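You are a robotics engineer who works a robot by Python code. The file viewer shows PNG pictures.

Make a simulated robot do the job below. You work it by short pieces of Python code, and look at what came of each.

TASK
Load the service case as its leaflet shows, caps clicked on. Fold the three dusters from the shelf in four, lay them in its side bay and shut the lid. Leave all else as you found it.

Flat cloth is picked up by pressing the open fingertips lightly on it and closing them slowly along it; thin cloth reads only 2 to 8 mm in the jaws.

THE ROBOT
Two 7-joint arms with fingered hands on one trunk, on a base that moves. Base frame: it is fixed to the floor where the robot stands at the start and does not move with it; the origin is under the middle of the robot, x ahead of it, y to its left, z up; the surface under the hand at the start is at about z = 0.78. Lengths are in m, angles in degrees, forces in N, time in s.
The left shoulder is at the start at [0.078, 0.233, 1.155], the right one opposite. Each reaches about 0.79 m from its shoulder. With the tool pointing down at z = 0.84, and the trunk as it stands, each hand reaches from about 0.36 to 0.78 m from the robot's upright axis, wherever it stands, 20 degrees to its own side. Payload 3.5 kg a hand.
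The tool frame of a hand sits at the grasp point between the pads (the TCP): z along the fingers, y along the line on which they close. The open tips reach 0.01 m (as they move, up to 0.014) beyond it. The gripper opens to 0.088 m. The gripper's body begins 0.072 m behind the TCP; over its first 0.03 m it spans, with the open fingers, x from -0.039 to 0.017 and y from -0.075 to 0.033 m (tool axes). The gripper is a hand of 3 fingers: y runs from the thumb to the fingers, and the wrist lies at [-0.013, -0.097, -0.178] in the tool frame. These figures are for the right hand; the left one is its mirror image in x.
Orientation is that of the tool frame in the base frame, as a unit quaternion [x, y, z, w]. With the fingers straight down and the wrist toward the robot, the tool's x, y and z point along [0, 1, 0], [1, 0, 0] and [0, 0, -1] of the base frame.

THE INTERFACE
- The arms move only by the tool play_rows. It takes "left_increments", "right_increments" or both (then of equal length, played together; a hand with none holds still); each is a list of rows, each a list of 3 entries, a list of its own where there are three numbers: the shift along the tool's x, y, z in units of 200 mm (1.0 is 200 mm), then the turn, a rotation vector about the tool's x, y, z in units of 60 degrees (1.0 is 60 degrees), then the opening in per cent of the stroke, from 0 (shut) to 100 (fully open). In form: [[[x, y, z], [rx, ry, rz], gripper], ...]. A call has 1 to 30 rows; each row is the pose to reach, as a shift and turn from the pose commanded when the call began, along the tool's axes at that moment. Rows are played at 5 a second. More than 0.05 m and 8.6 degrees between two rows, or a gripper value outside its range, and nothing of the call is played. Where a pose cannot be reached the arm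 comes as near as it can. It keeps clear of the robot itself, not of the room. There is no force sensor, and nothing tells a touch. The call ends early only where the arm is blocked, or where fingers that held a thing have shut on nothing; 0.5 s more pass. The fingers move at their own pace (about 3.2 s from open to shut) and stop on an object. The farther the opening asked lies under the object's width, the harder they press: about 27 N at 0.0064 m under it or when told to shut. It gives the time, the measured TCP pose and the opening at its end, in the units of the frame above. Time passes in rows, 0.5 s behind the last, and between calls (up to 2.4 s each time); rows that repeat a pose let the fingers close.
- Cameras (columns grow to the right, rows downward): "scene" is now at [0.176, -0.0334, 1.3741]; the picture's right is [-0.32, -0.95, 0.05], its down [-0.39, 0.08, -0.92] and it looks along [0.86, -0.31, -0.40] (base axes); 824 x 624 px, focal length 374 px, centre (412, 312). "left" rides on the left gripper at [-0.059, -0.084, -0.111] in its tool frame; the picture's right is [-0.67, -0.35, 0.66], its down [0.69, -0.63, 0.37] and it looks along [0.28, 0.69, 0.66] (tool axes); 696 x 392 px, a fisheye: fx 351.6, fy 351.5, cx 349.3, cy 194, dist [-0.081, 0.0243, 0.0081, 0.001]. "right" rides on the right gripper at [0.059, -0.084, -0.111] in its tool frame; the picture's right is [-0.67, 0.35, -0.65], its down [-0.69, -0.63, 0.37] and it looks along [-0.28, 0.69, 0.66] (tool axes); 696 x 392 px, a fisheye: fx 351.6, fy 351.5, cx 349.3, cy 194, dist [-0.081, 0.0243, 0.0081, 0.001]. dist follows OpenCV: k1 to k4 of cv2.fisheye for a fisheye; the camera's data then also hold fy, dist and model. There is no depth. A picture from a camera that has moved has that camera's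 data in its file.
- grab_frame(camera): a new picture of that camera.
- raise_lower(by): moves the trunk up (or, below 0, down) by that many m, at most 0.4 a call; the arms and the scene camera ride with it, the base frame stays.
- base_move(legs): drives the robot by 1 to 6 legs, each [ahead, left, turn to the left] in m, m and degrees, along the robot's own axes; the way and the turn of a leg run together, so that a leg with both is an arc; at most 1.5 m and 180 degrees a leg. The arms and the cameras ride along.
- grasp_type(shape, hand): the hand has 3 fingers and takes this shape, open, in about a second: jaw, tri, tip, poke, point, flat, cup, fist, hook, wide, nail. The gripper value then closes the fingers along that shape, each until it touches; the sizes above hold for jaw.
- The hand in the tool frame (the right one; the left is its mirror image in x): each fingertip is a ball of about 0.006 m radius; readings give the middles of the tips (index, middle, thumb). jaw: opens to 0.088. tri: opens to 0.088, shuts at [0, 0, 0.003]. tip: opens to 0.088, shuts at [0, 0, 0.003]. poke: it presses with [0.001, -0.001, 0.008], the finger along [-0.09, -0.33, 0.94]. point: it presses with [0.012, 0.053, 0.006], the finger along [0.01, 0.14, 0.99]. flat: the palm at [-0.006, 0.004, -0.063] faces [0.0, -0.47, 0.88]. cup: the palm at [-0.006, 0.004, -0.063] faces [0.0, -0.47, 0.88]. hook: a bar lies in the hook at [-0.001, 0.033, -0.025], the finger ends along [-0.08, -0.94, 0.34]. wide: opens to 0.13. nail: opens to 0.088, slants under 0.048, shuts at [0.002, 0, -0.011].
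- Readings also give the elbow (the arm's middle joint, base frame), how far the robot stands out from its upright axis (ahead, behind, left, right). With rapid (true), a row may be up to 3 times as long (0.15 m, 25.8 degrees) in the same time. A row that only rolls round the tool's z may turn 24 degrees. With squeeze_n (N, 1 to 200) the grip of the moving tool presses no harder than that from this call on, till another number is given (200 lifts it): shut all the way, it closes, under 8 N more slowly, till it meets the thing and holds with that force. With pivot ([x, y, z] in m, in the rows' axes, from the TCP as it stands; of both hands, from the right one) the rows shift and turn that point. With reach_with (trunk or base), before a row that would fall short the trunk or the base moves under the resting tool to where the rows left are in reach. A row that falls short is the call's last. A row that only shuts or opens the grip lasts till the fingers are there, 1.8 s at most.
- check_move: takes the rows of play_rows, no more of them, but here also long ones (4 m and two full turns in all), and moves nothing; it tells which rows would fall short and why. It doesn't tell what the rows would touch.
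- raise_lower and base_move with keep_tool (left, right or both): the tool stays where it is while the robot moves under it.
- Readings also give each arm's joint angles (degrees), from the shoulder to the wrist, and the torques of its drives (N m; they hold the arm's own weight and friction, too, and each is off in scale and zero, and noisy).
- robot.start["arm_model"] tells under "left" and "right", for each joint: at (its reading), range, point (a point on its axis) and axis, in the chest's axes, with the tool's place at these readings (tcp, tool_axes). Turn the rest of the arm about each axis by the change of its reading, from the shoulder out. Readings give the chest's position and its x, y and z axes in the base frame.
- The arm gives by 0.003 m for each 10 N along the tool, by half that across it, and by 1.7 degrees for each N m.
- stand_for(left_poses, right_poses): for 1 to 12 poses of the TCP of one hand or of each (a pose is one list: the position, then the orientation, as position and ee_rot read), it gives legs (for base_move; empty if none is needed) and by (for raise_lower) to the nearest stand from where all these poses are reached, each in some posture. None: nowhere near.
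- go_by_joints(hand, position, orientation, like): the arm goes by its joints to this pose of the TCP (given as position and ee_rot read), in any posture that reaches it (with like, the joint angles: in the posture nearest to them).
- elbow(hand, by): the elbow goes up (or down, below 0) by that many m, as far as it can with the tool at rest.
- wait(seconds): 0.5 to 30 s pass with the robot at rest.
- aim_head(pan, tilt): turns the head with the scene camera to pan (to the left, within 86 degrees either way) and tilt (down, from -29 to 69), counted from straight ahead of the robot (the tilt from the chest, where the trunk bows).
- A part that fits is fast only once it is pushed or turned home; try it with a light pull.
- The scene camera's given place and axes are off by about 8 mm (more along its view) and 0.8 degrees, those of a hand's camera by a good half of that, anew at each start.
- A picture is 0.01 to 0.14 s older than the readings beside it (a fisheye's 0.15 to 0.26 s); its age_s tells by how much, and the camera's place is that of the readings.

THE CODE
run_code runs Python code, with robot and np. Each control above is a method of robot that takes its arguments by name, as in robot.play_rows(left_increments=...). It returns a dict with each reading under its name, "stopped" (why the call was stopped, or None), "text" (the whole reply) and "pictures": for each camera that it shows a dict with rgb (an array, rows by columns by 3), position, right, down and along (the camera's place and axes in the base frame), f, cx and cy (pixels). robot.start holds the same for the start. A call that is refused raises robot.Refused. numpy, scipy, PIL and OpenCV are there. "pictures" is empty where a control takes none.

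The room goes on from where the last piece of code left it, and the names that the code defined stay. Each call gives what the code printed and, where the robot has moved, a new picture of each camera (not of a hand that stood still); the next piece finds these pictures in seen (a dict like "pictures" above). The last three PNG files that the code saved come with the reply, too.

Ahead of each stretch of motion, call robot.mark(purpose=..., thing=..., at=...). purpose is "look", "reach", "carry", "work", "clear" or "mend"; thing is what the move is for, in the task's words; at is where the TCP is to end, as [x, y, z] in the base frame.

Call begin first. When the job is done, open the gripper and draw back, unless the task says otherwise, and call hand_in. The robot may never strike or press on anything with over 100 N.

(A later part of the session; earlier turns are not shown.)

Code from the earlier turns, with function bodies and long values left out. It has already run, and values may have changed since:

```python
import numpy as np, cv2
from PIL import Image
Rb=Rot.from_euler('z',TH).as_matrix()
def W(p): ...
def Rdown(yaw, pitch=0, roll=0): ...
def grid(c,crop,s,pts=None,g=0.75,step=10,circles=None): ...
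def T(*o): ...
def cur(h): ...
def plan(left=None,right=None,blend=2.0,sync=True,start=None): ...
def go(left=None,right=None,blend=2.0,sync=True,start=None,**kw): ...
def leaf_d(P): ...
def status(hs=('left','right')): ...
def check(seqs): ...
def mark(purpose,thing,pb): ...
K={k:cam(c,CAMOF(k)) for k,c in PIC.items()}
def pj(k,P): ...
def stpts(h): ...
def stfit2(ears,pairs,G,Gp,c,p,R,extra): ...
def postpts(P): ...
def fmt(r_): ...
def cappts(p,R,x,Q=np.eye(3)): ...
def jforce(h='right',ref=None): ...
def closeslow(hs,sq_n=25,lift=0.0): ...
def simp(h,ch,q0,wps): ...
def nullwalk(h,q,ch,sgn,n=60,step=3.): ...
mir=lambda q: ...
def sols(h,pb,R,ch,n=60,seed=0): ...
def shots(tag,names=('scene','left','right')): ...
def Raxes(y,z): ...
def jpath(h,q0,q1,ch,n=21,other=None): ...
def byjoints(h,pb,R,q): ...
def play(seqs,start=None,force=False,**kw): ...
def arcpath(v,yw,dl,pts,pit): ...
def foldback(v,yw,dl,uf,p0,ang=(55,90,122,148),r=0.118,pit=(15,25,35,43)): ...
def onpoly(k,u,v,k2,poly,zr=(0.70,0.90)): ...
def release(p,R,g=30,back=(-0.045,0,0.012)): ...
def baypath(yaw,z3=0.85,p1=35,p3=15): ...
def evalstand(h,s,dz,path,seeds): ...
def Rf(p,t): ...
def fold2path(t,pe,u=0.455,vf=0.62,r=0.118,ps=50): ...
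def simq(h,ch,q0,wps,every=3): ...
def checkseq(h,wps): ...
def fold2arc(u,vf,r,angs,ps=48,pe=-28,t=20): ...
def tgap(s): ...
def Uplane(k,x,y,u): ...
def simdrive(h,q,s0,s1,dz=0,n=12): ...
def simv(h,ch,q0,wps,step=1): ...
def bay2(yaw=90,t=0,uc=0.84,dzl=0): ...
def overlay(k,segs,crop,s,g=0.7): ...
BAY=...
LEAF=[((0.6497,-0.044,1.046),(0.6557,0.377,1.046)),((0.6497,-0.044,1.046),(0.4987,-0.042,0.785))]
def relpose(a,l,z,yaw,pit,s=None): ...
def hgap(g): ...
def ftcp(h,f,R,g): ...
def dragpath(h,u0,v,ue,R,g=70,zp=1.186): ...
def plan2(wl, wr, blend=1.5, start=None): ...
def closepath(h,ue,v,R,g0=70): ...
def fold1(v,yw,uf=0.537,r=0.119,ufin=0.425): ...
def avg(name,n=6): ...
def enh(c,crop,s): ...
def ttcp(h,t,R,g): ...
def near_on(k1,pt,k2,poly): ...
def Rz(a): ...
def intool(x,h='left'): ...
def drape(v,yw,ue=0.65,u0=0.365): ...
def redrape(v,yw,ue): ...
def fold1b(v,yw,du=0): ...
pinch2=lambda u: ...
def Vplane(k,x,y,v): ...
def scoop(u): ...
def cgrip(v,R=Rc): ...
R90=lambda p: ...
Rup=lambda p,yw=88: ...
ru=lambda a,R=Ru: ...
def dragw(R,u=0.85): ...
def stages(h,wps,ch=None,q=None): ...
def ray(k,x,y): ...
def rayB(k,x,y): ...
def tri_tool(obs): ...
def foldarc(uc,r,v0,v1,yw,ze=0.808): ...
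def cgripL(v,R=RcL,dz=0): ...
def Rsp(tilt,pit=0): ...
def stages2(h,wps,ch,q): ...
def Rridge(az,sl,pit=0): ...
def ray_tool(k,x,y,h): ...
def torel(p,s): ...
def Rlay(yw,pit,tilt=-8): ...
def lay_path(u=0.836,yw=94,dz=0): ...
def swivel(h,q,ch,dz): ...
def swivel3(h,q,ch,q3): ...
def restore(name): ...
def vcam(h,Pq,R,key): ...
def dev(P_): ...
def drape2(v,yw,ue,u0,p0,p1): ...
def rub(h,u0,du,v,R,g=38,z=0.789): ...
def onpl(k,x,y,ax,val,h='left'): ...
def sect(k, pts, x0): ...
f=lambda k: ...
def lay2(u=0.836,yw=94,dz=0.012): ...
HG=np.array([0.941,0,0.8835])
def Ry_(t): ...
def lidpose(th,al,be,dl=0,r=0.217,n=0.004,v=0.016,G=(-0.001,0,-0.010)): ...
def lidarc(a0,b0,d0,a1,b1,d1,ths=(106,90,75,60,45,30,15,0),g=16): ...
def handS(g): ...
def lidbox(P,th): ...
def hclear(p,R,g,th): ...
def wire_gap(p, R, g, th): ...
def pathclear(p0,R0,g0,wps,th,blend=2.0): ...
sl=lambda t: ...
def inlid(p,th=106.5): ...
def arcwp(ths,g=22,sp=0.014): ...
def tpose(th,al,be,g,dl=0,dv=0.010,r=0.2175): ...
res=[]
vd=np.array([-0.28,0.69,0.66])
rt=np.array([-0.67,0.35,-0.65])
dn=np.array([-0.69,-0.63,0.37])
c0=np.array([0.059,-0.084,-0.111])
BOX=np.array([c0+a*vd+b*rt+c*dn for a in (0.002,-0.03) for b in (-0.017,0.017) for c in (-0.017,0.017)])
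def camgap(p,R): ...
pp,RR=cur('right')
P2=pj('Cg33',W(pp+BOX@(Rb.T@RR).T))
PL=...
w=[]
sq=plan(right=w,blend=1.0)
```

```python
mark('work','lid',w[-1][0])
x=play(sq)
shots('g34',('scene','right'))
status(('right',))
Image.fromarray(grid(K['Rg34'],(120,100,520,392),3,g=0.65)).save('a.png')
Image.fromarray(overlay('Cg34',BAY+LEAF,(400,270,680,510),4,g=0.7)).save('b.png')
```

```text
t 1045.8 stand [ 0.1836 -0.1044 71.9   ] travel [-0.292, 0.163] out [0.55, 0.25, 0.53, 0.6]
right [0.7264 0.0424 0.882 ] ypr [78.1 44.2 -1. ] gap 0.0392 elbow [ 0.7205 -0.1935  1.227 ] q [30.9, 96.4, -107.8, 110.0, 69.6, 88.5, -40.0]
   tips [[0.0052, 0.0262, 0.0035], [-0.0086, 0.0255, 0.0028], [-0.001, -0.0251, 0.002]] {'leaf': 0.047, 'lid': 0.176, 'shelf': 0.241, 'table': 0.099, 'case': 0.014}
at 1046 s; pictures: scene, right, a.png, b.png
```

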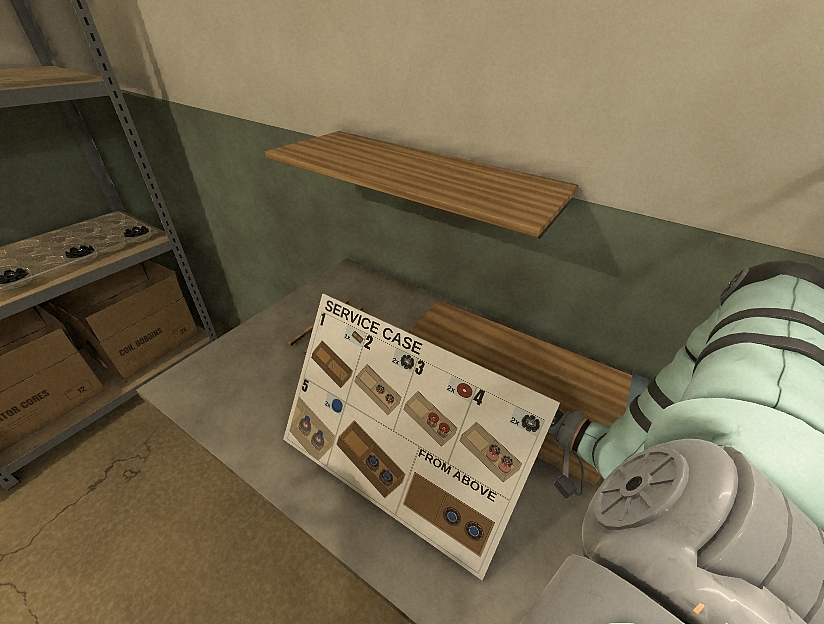

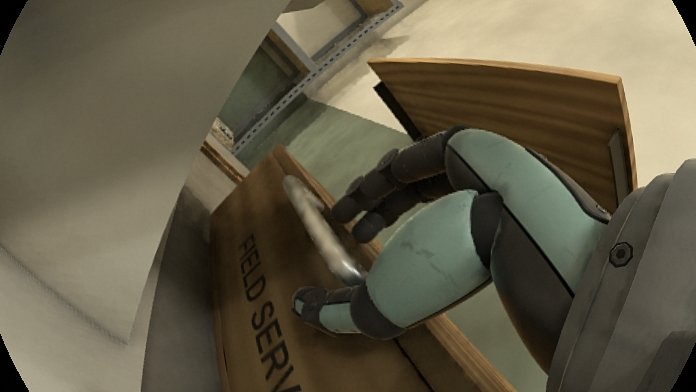

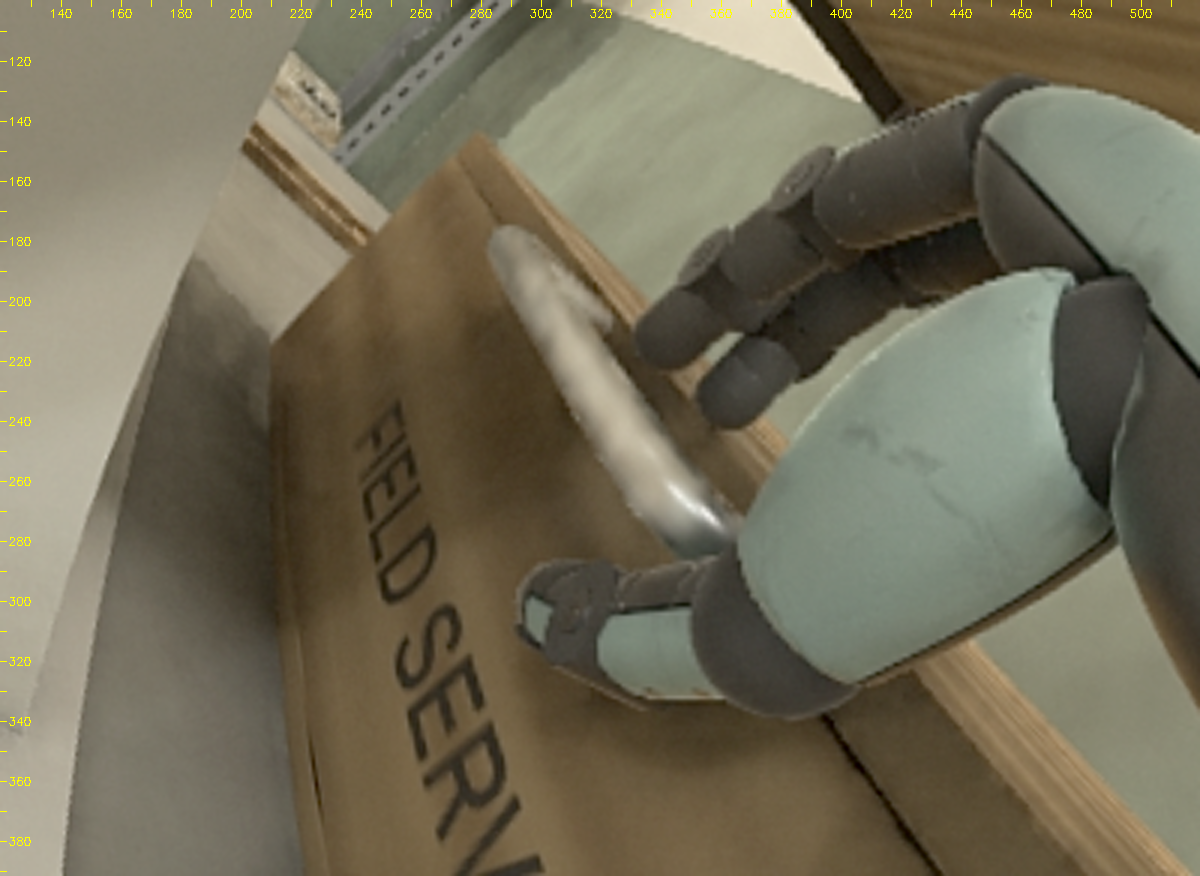

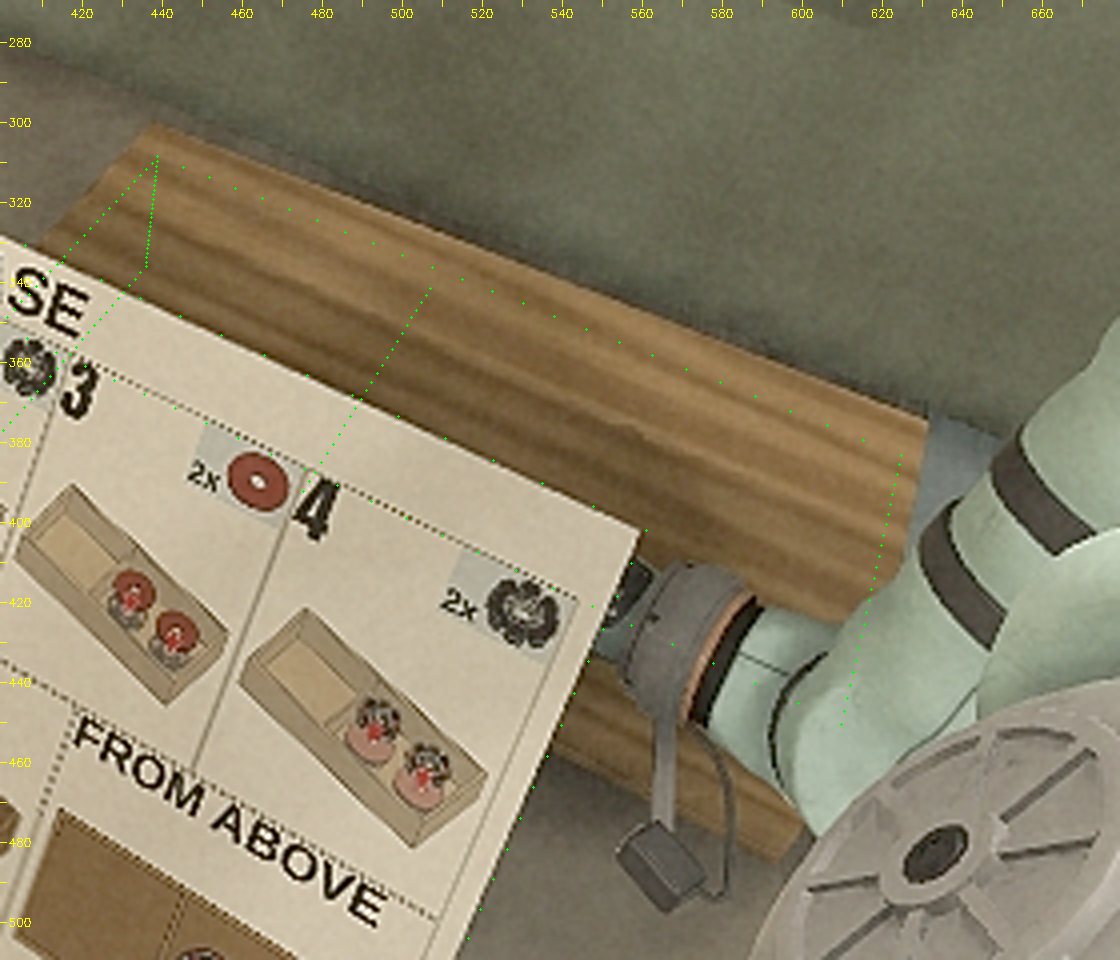

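```python
p,R=cur('right')
w=[(p+[-0.003,-0.022,0],R,54,0.008),(p+[-0.008,-0.055,0.033],R,66,0.012),((0.70,-0.12,0.98),Rdown(78,38),90,0.02),((0.66,-0.21,1.03),Rdown(72,34),100,0.022)]
print(pathclear(p,R,46,w,0,blend=1.0));stages('right',w)
sq=plan(right=w,blend=1.0);check(sq)
print(min(camgap(a,b) for a,b,c in sq['right']))
```

```text
{'lidF': '0.001 [0.73 0.04 0.88]', 'lid': '0.013 wrist [0.73 0.04 0.88]', 'leaf': '0.040 thumb2 [0.73 0.04 0.88]', 'case': '0.012 thumb [0.73 0.04 0.88]', 'shelf': '0.227 finger [ 0.71 -0.04  0.93]', 'table': '0.073 thumb [0.72 0.03 0.88]', 'wire': '0.004 [0.73 0.04 0.88]'}
[0.723 0.02  0.882] err 0.0001 ext 0.385 dq 1 margin J4 34 leaf 0.048 lid 0.176 shelf 0.242 table 0.097 case 0.014 q [  29   97 -109  110   67   92  -41] elb [ 0.72 -0.2   1.23]
[ 0.718 -0.013  0.915] err 0.0001 ext 0.383 dq 2 margin J4 29 leaf 0.059 lid 0.178 shelf 0.251 table 0.100 case 0.017 q [  26  104 -110  115   61   95  -41] elb [ 0.71 -0.22  1.26]
[ 0.7  -0.12  0.98] err 0.0001 ext 0.361 dq 3 margin J4 22 leaf 0.072 lid 0.196 shelf 0.266 table 0.133 case 0.054 q [  18  121 -118  122   43  104  -36] elb [ 0.68 -0.24  1.34]
[ 0.66 -0.21  1.03] err 0.0001 ext 0.335 dq 3 margin J3 11 leaf 0.126 lid 0.238 shelf 0.308 table 0.213 case 0.134 q [  14  127 -136  125   25  122  -47] elb [ 0.66 -0.25  1.37]
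every row is in reach
right fingertips at the last pose, as now bent (base frame): [[0.643, -0.246, 1.042], [0.656, -0.251, 1.042], [0.631, -0.287, 1.014]]
0.0518101413621228
at 1046 s; pictures: scene
```

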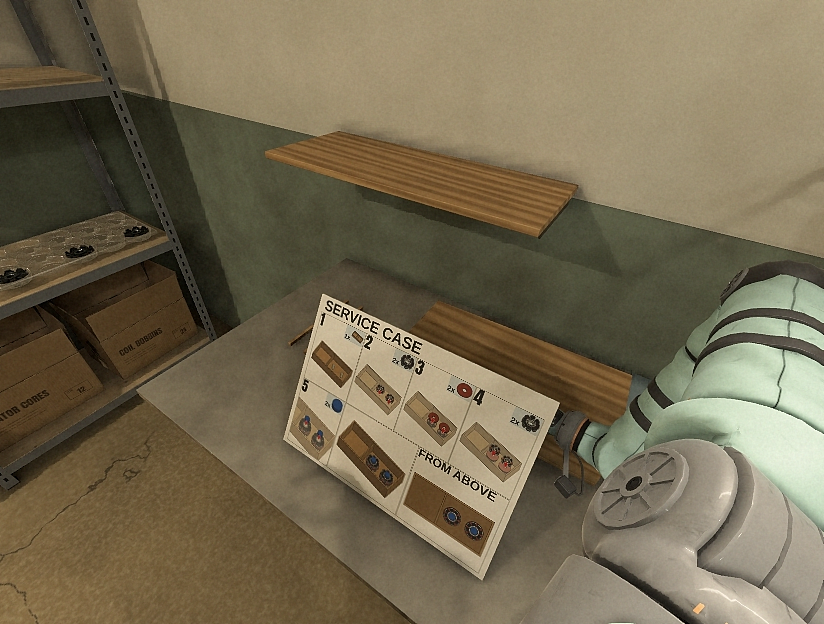

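```python
mark('clear','lid',w[-1][0])
pl,Rl=cur('left')
x=go(right=w,left=[(pl,Rl,100,0.01,10)],blend=1.0)
shots('g35')
status()
Image.fromarray(overlay('Cg35',BAY+LEAF,(400,270,700,520),4,g=0.7)).save('b.png')
Image.fromarray(grid(K['Rg35'],(60,100,560,392),3,g=0.65)).save('a.png')
```

```text
t 1050.4 stand [ 0.1836 -0.1044 71.9   ] travel [-0.292, 0.163] out [0.57, 0.25, 0.53, 0.58]
left [0.1625 0.4493 1.051 ] ypr [64.4 38.3  0. ] gap 0.0871 elbow [-0.1946  0.2072  1.052 ] q [29.5, 52.1, -30.5, 129.1, 21.9, -73.0, 79.2]
   tips [[-0.005, 0.0494, 0.0027], [0.0098, 0.0495, 0.0031], [-0.0004, -0.0498, 0.001]] {'leaf': 0.428, 'lid': 0.781, 'shelf': 0.67, 'table': 0.371, 'case': 0.591}
right [ 0.6597 -0.2106  1.0301] ypr [71.9 33.8 -0.2] gap 0.0858 elbow [ 0.6671 -0.2355  1.365 ] q [3.5, 124.3, -128.4, 125.4, 23.4, 128.2, -52.3]
   tips [[0.0051, 0.0491, 0.0022], [-0.0101, 0.05, 0.0026], [-0.0003, -0.0509, 0.0003]] {'leaf': 0.209, 'lid': 0.318, 'shelf': 0.347, 'table': 0.272, 'case': 0.228}
at 1050 s; pictures: scene, right, left, b.png, a.png
```

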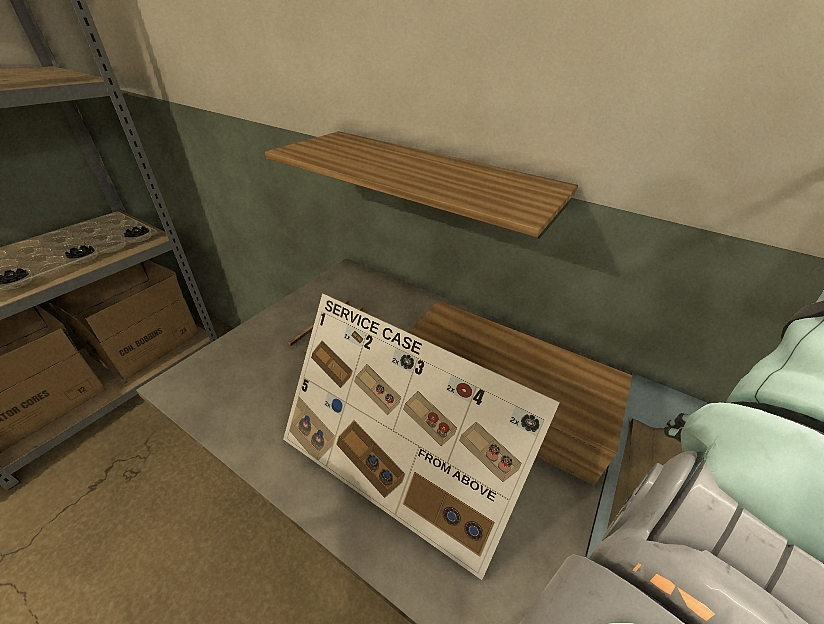

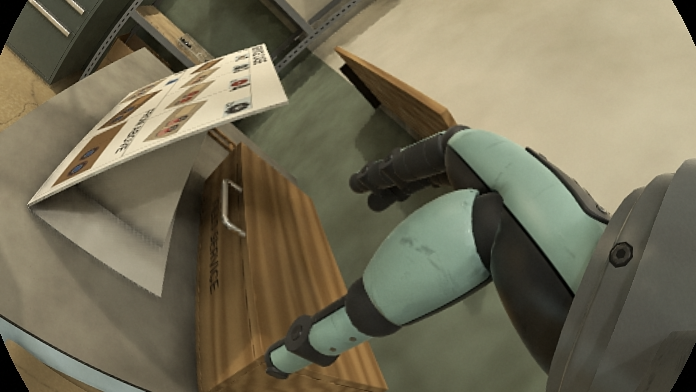

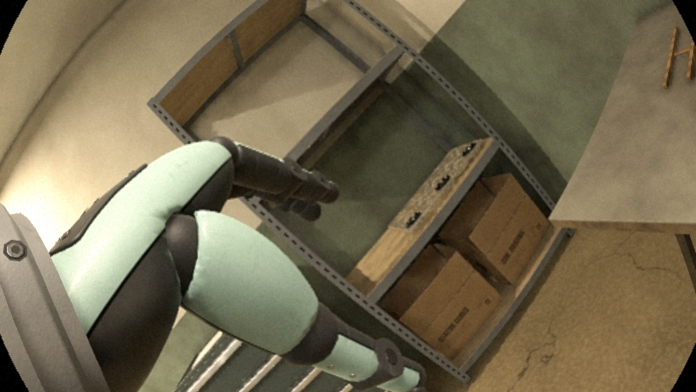

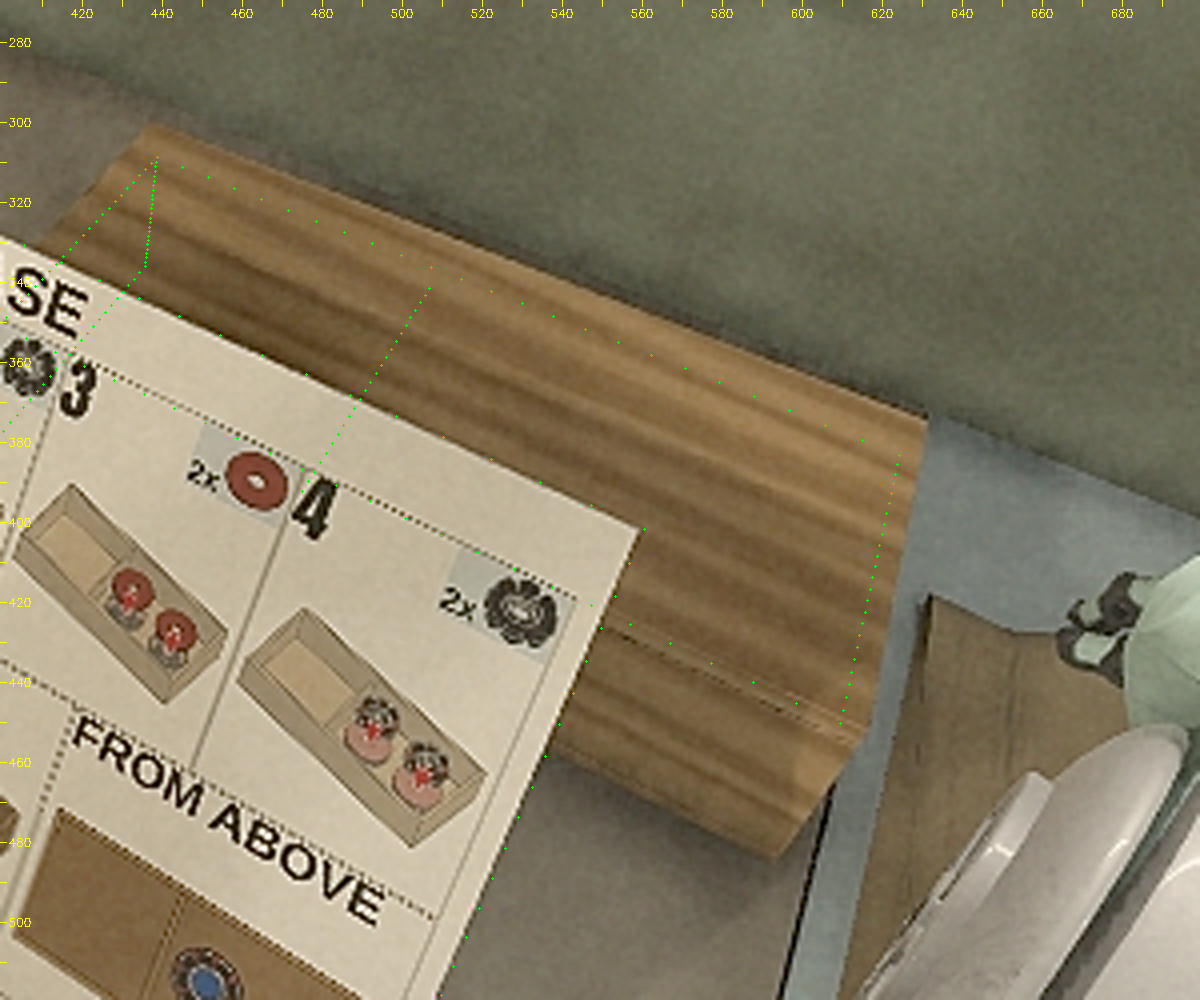

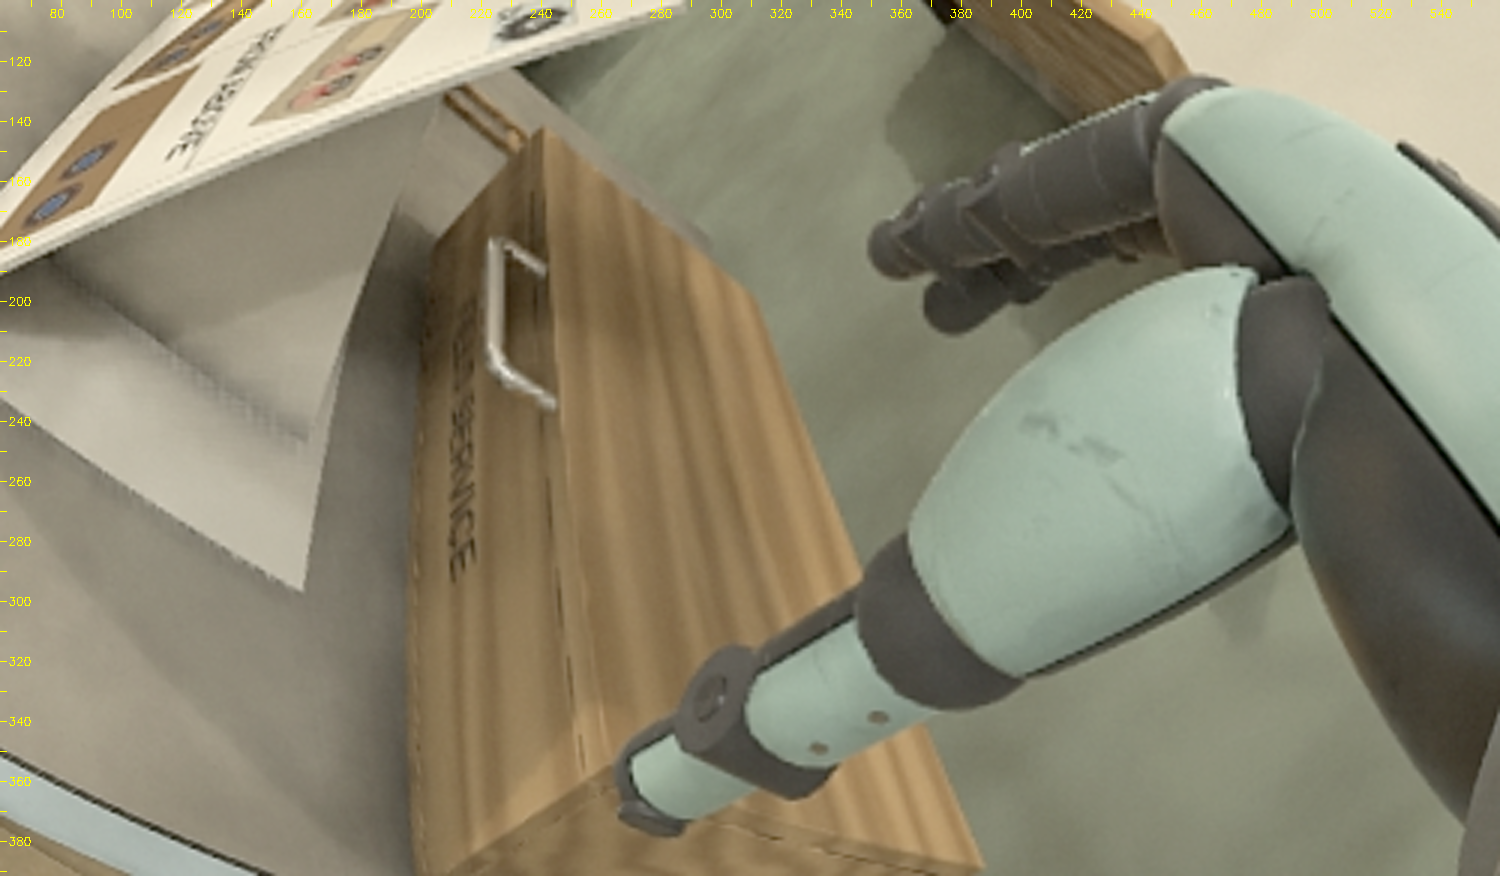

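Request:
hand_in()

```text
Handed in.
```

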